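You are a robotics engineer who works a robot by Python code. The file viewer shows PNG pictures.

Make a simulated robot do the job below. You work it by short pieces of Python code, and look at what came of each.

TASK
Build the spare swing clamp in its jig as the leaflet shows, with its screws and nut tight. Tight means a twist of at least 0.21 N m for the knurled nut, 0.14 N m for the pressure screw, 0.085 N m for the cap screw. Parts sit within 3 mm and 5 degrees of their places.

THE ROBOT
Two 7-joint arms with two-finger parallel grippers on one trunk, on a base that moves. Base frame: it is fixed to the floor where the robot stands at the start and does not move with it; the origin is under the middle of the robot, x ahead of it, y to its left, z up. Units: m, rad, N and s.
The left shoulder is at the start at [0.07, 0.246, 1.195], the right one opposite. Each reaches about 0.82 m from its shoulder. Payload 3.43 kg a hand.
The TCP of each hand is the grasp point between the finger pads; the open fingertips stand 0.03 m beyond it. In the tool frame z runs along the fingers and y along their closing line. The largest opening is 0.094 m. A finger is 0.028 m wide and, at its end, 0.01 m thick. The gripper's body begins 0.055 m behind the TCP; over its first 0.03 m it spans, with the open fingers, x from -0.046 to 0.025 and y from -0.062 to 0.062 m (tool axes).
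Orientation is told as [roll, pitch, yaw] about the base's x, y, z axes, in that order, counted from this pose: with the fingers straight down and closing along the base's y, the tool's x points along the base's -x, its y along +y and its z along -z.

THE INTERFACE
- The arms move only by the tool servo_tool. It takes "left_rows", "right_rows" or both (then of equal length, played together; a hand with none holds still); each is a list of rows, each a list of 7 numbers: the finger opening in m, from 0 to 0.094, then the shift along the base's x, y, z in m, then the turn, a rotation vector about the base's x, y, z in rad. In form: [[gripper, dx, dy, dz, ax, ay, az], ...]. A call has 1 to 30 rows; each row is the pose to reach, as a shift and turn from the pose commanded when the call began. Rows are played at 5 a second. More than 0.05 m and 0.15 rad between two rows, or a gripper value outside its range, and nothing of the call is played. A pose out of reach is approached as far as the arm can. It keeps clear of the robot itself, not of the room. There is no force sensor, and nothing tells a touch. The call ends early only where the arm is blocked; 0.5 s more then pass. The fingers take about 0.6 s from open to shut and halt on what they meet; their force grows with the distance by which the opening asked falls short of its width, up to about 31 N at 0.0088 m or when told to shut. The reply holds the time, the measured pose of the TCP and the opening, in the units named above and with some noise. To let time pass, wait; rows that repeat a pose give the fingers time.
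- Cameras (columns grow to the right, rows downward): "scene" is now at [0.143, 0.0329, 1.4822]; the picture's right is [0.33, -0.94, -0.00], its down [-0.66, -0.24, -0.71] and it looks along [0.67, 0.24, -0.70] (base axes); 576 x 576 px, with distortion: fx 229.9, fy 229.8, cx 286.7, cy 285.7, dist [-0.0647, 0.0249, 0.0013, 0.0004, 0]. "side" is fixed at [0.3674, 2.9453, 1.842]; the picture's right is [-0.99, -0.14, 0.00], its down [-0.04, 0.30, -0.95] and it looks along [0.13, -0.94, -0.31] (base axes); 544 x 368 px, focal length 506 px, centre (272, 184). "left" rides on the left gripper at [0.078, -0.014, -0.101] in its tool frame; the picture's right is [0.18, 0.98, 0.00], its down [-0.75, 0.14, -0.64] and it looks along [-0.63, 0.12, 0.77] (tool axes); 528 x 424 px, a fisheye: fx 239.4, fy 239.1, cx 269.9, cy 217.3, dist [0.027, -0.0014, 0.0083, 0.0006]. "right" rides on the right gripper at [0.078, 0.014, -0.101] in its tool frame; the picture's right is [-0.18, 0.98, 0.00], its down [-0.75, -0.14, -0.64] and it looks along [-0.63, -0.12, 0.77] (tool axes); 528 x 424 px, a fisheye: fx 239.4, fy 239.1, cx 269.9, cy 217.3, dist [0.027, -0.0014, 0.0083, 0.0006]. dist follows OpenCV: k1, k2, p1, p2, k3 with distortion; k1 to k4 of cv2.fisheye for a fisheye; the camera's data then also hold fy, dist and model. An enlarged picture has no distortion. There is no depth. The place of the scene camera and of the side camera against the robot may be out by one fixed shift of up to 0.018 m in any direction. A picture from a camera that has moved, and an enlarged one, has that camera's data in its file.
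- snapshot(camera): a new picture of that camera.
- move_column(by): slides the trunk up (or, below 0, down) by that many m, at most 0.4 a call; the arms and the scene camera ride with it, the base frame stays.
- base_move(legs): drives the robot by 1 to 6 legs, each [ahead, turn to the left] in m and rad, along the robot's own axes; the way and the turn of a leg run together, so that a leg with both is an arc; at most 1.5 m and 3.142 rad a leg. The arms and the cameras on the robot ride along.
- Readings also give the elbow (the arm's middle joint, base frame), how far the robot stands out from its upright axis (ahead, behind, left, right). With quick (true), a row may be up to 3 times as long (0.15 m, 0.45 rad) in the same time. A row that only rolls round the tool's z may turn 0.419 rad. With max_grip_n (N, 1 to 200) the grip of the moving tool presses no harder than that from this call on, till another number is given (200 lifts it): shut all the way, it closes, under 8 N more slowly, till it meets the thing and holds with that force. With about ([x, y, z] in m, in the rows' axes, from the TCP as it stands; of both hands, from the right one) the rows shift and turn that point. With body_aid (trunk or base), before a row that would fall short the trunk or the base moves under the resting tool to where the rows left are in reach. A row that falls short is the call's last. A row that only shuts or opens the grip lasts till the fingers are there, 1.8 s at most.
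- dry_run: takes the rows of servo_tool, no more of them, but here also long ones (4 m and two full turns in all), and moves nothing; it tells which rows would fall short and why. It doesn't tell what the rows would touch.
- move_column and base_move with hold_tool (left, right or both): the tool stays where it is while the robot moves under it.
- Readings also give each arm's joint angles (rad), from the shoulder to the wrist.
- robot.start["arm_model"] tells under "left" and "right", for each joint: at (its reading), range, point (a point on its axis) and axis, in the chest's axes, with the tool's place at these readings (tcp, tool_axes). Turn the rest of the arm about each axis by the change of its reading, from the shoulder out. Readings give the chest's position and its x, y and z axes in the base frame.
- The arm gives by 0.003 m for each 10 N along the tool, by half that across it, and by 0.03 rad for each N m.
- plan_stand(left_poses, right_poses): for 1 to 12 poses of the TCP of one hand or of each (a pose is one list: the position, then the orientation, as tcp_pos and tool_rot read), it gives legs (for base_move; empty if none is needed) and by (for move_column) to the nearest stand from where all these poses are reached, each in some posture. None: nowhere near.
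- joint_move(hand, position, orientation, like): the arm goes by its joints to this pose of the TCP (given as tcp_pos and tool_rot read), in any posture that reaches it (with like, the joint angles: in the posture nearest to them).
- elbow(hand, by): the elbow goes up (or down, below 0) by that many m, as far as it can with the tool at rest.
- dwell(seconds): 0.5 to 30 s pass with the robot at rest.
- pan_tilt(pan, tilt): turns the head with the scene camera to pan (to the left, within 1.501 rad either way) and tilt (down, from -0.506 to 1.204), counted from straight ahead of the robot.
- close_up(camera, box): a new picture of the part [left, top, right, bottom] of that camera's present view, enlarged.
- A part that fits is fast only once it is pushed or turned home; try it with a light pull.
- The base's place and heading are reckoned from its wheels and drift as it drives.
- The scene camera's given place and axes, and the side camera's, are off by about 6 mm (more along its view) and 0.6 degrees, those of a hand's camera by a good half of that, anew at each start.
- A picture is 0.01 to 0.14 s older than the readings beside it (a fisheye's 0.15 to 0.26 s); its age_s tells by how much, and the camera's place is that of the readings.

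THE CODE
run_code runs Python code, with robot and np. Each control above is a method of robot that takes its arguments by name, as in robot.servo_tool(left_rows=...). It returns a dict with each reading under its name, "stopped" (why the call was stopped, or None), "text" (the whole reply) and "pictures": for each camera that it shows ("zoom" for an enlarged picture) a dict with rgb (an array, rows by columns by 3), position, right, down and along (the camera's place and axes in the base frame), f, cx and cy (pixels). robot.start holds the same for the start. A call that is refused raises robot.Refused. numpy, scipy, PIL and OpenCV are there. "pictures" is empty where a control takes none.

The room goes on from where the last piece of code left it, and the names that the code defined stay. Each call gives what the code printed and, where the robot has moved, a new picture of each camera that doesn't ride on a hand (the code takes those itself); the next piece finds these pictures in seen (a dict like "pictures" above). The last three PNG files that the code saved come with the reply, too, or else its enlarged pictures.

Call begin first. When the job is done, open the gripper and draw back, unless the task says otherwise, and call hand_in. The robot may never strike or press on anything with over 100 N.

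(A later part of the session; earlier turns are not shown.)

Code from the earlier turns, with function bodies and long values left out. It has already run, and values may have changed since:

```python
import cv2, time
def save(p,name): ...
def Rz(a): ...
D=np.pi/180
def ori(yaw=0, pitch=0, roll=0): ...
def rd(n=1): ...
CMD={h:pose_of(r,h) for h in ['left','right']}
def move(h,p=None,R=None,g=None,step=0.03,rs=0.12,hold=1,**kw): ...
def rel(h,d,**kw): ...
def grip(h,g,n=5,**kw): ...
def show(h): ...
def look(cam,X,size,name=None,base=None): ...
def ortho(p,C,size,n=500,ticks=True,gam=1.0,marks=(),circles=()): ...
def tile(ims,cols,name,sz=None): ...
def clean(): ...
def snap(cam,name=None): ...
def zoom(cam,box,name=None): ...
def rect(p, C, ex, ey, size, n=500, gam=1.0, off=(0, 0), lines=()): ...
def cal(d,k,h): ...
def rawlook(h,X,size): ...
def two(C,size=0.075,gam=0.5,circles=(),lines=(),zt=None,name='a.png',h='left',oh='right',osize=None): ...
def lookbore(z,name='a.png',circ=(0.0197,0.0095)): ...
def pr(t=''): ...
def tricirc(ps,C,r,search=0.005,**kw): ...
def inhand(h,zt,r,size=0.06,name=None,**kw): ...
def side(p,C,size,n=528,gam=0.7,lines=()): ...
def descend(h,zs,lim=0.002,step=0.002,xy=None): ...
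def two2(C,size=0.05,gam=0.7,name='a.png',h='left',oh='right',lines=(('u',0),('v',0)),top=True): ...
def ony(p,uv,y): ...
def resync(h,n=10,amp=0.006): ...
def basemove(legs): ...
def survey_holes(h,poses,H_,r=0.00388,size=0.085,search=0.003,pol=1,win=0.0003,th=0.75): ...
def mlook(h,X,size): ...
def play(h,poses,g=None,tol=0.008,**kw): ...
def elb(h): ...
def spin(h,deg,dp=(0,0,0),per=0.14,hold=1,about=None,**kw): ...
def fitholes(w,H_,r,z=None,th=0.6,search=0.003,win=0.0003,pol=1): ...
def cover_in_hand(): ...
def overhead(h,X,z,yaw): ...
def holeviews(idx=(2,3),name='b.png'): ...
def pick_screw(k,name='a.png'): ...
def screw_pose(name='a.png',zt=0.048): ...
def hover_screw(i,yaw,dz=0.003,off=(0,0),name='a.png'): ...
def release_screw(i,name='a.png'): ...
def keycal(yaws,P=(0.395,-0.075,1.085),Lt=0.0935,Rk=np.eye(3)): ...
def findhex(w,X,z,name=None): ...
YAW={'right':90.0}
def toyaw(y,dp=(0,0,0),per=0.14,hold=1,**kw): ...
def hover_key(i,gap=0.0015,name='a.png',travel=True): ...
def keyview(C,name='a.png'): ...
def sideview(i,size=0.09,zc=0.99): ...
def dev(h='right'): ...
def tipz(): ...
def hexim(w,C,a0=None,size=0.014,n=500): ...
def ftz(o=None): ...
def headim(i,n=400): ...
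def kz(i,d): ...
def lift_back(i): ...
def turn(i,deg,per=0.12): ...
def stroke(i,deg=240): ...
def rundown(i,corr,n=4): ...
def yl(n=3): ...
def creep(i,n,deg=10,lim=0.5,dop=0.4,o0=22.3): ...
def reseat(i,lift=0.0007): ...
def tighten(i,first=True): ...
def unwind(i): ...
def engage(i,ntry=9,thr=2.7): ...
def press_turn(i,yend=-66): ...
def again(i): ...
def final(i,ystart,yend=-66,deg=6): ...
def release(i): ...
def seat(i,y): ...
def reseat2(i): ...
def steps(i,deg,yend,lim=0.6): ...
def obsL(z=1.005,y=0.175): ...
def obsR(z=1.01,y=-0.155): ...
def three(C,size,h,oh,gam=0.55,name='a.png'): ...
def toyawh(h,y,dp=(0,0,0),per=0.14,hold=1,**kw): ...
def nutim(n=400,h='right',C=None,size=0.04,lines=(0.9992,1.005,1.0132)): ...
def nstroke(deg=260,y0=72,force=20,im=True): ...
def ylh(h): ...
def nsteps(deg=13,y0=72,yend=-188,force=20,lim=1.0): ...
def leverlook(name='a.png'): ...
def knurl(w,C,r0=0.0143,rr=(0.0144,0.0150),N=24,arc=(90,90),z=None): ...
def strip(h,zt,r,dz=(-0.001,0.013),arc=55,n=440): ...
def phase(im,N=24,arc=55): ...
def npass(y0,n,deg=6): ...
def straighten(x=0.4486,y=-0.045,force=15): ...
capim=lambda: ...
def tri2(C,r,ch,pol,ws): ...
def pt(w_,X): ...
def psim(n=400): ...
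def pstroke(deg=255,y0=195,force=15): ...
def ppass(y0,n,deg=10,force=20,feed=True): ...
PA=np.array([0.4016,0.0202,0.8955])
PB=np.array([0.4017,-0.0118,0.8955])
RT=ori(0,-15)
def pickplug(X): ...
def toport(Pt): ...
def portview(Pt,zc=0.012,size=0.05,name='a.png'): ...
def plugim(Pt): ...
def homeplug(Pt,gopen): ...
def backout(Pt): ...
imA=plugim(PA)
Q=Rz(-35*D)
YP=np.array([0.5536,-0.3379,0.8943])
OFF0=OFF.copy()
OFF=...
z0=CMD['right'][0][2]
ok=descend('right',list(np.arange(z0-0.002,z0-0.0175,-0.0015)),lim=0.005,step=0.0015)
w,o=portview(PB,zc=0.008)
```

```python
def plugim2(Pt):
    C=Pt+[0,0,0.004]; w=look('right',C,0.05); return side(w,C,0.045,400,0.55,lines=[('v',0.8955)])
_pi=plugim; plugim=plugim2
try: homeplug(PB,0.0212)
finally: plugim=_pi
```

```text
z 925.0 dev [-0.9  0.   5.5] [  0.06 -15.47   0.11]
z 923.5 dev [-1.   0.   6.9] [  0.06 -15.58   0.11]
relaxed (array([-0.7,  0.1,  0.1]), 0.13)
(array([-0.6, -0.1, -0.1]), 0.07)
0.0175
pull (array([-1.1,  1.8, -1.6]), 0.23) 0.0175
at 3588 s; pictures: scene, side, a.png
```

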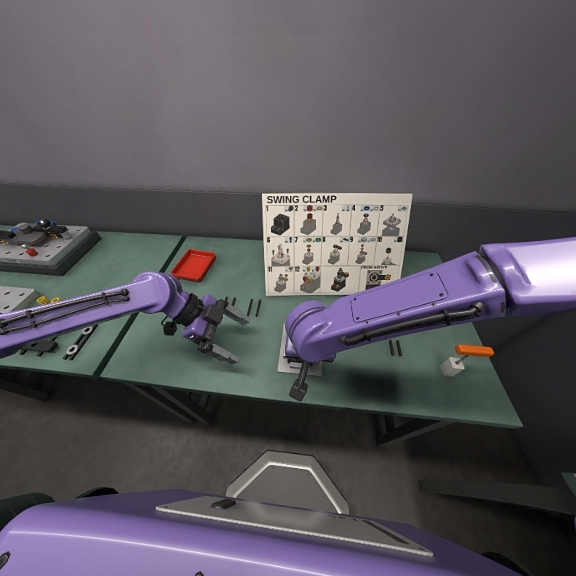

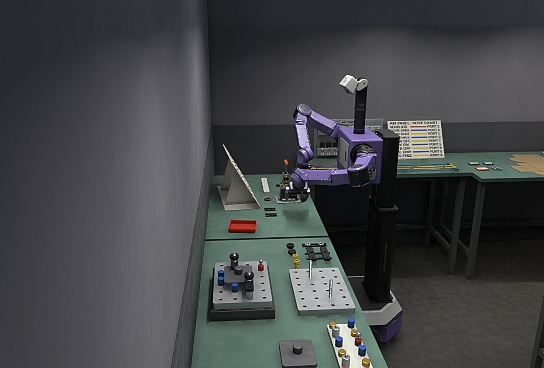

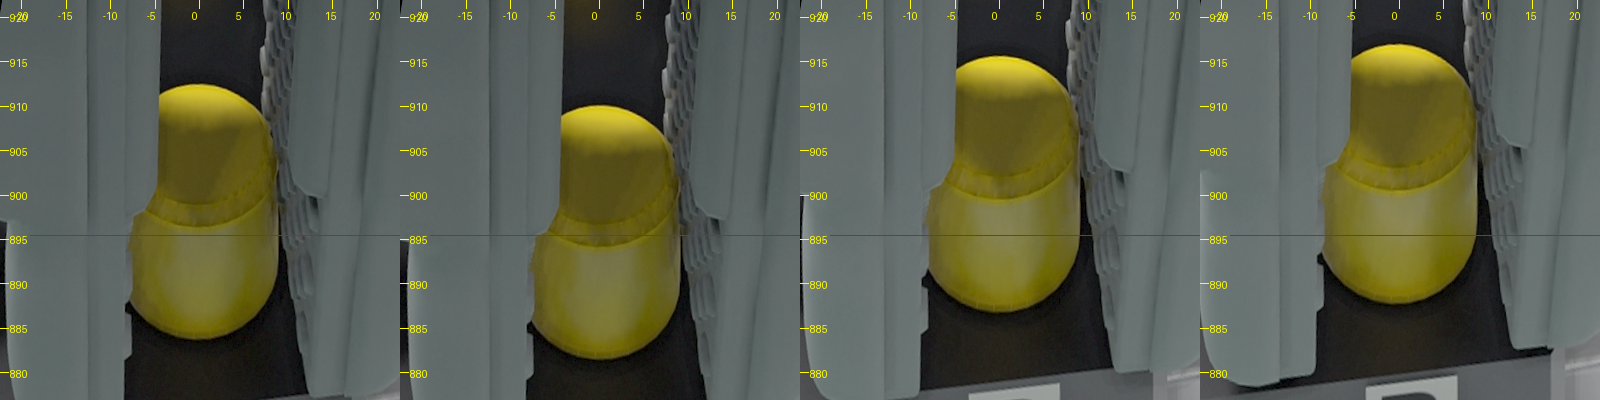

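```python
grip('right',0.0212,4,max_grip_n=200); backout(PB); rd()
wf=look('right',[0.42,0.0,0.93],0.16)
move('right',[0.355,-0.05,1.10],g=0.06,step=0.015); move('right',[0.44,-0.05,1.11],ori(0),step=0.02,rs=0.1); move('right',[0.50,-0.03,1.10],step=0.02); rd(); YAW['right']=0
b=snap('right'); wt=look('right',[0.44,-0.018,0.9965],0.15,base=b)
move('left',[0.43,0.19,1.0],step=0.012); rd(); o=look('left',[0.435,0.0,0.955],0.2)
tile([ortho(wt,[0.44,-0.018,0.9965],0.12,640,gam=0.55),rect(o,[0.435,0.004,0.955],[-1,0,0],[0,0,1],0.18,640,gam=0.55,off=(-0.435,0.955)),cv2.resize(wf['rgb'][::-1,::-1],(640,640))],3,'a.png')
```

```text
at 3601 s; pictures: scene, side, a.png
```

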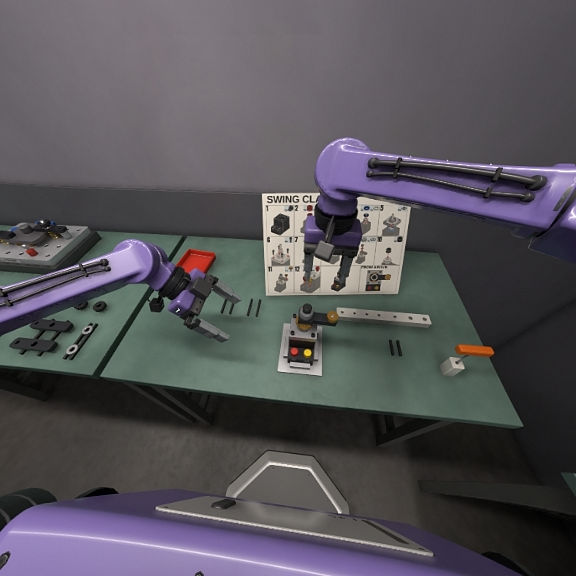

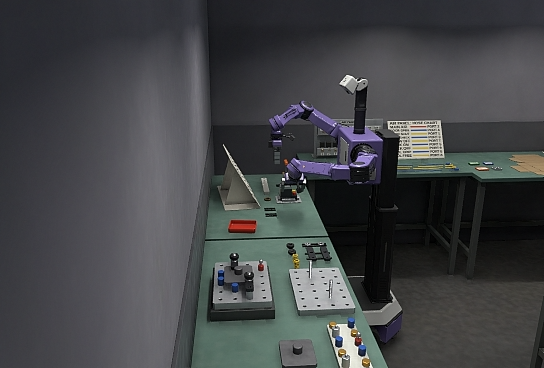

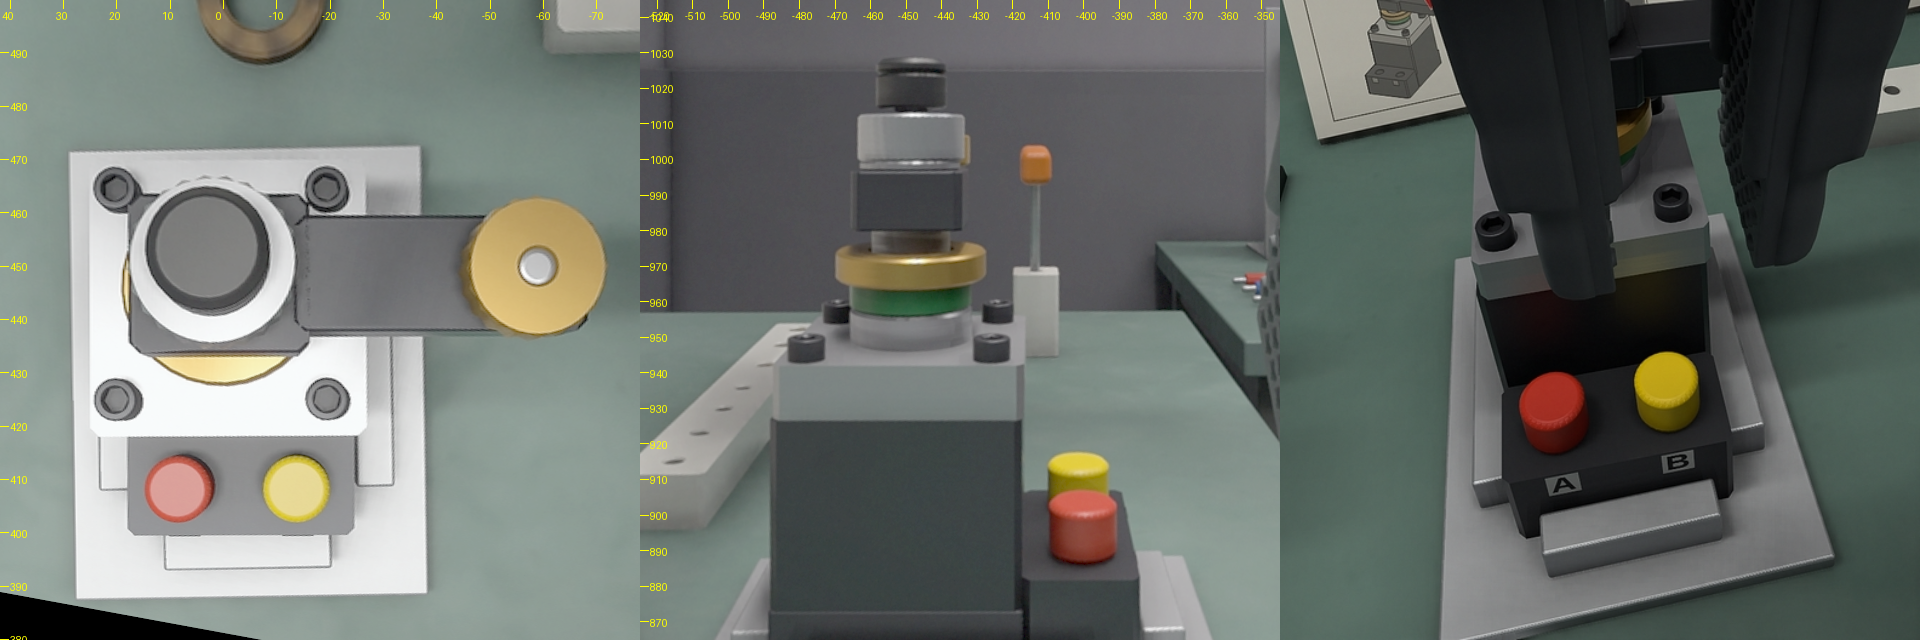

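```python
move('right',[0.47,-0.10,1.14],g=0.094,step=0.02); move('right',[0.42,-0.26,1.16],step=0.025)
move('left',[0.43,0.24,1.08],step=0.02); move('left',[0.42,0.30,1.14],ori(-60,-15),g=0.094,step=0.02,rs=0.1)
robot.dwell(seconds=3); rd(); show('left'); show('right')
s=look('scene',[0.44,-0.015,0.95],0.22); s2=zoom('scene',[150,180,510,440])
save(s,'a.png'); save(s2,'b.png')
```

```text
left at [0.4197 0.2982 1.1403] ypr [-60.1  -15.01   0.11] open 0.0939 | meas-cmd mm [-0.3 -1.8  0.3] q [2.208, 1.349, 1.375, 2.046, -0.497, -2.004, 0.346]
right at [ 0.4208 -0.2578  1.1613] ypr [-0.   -0.11  0.  ] open 0.0939 | meas-cmd mm [0.8 2.2 1.3] q [2.562, 1.079, 1.011, 1.981, -0.312, -2.129, 1.566]
at 3611 s; pictures: scene, side, a.png, b.png
```

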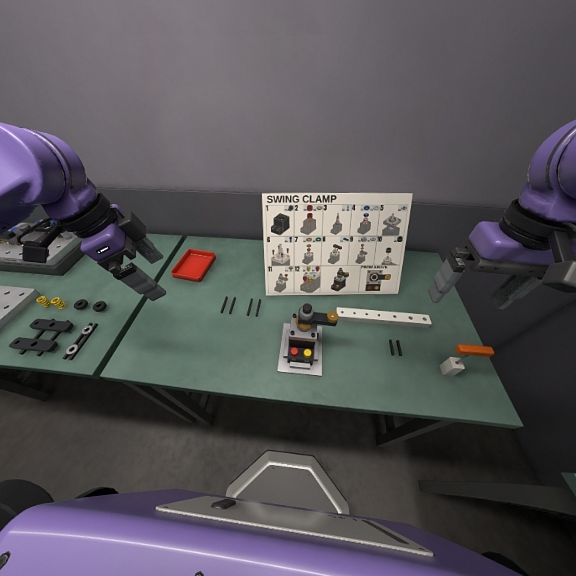

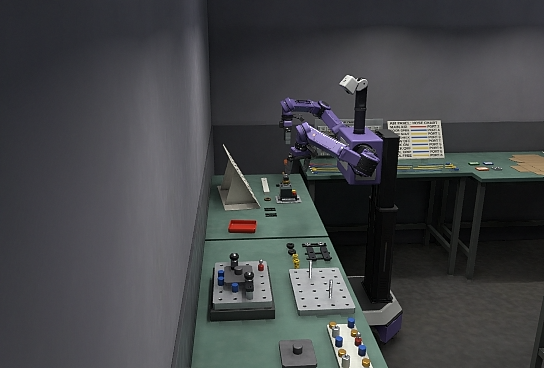

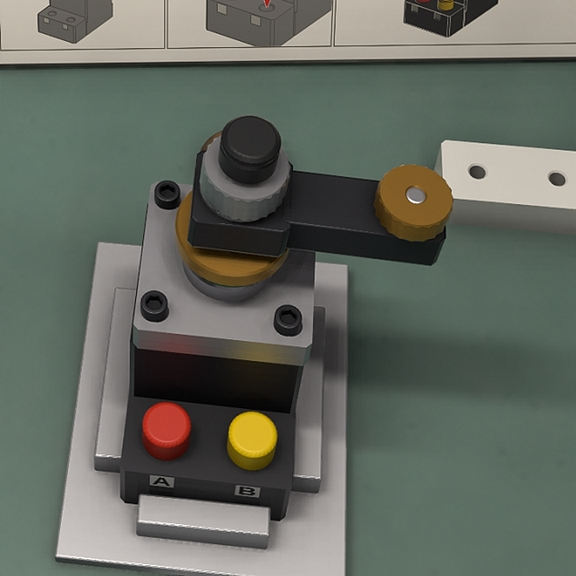

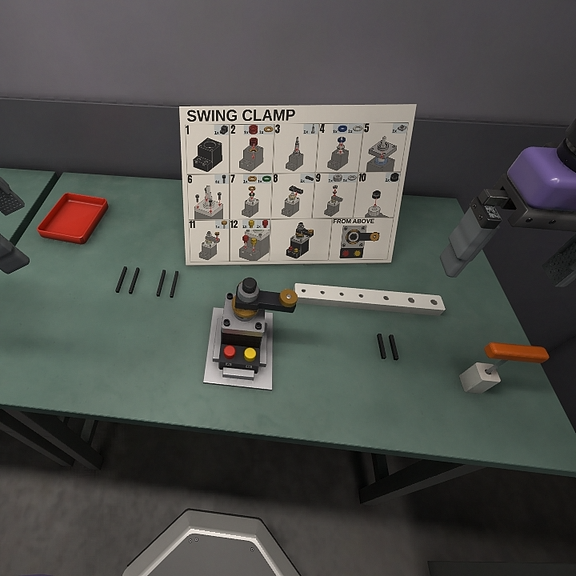

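Request:
hand_in()

```text
Handed in.
```

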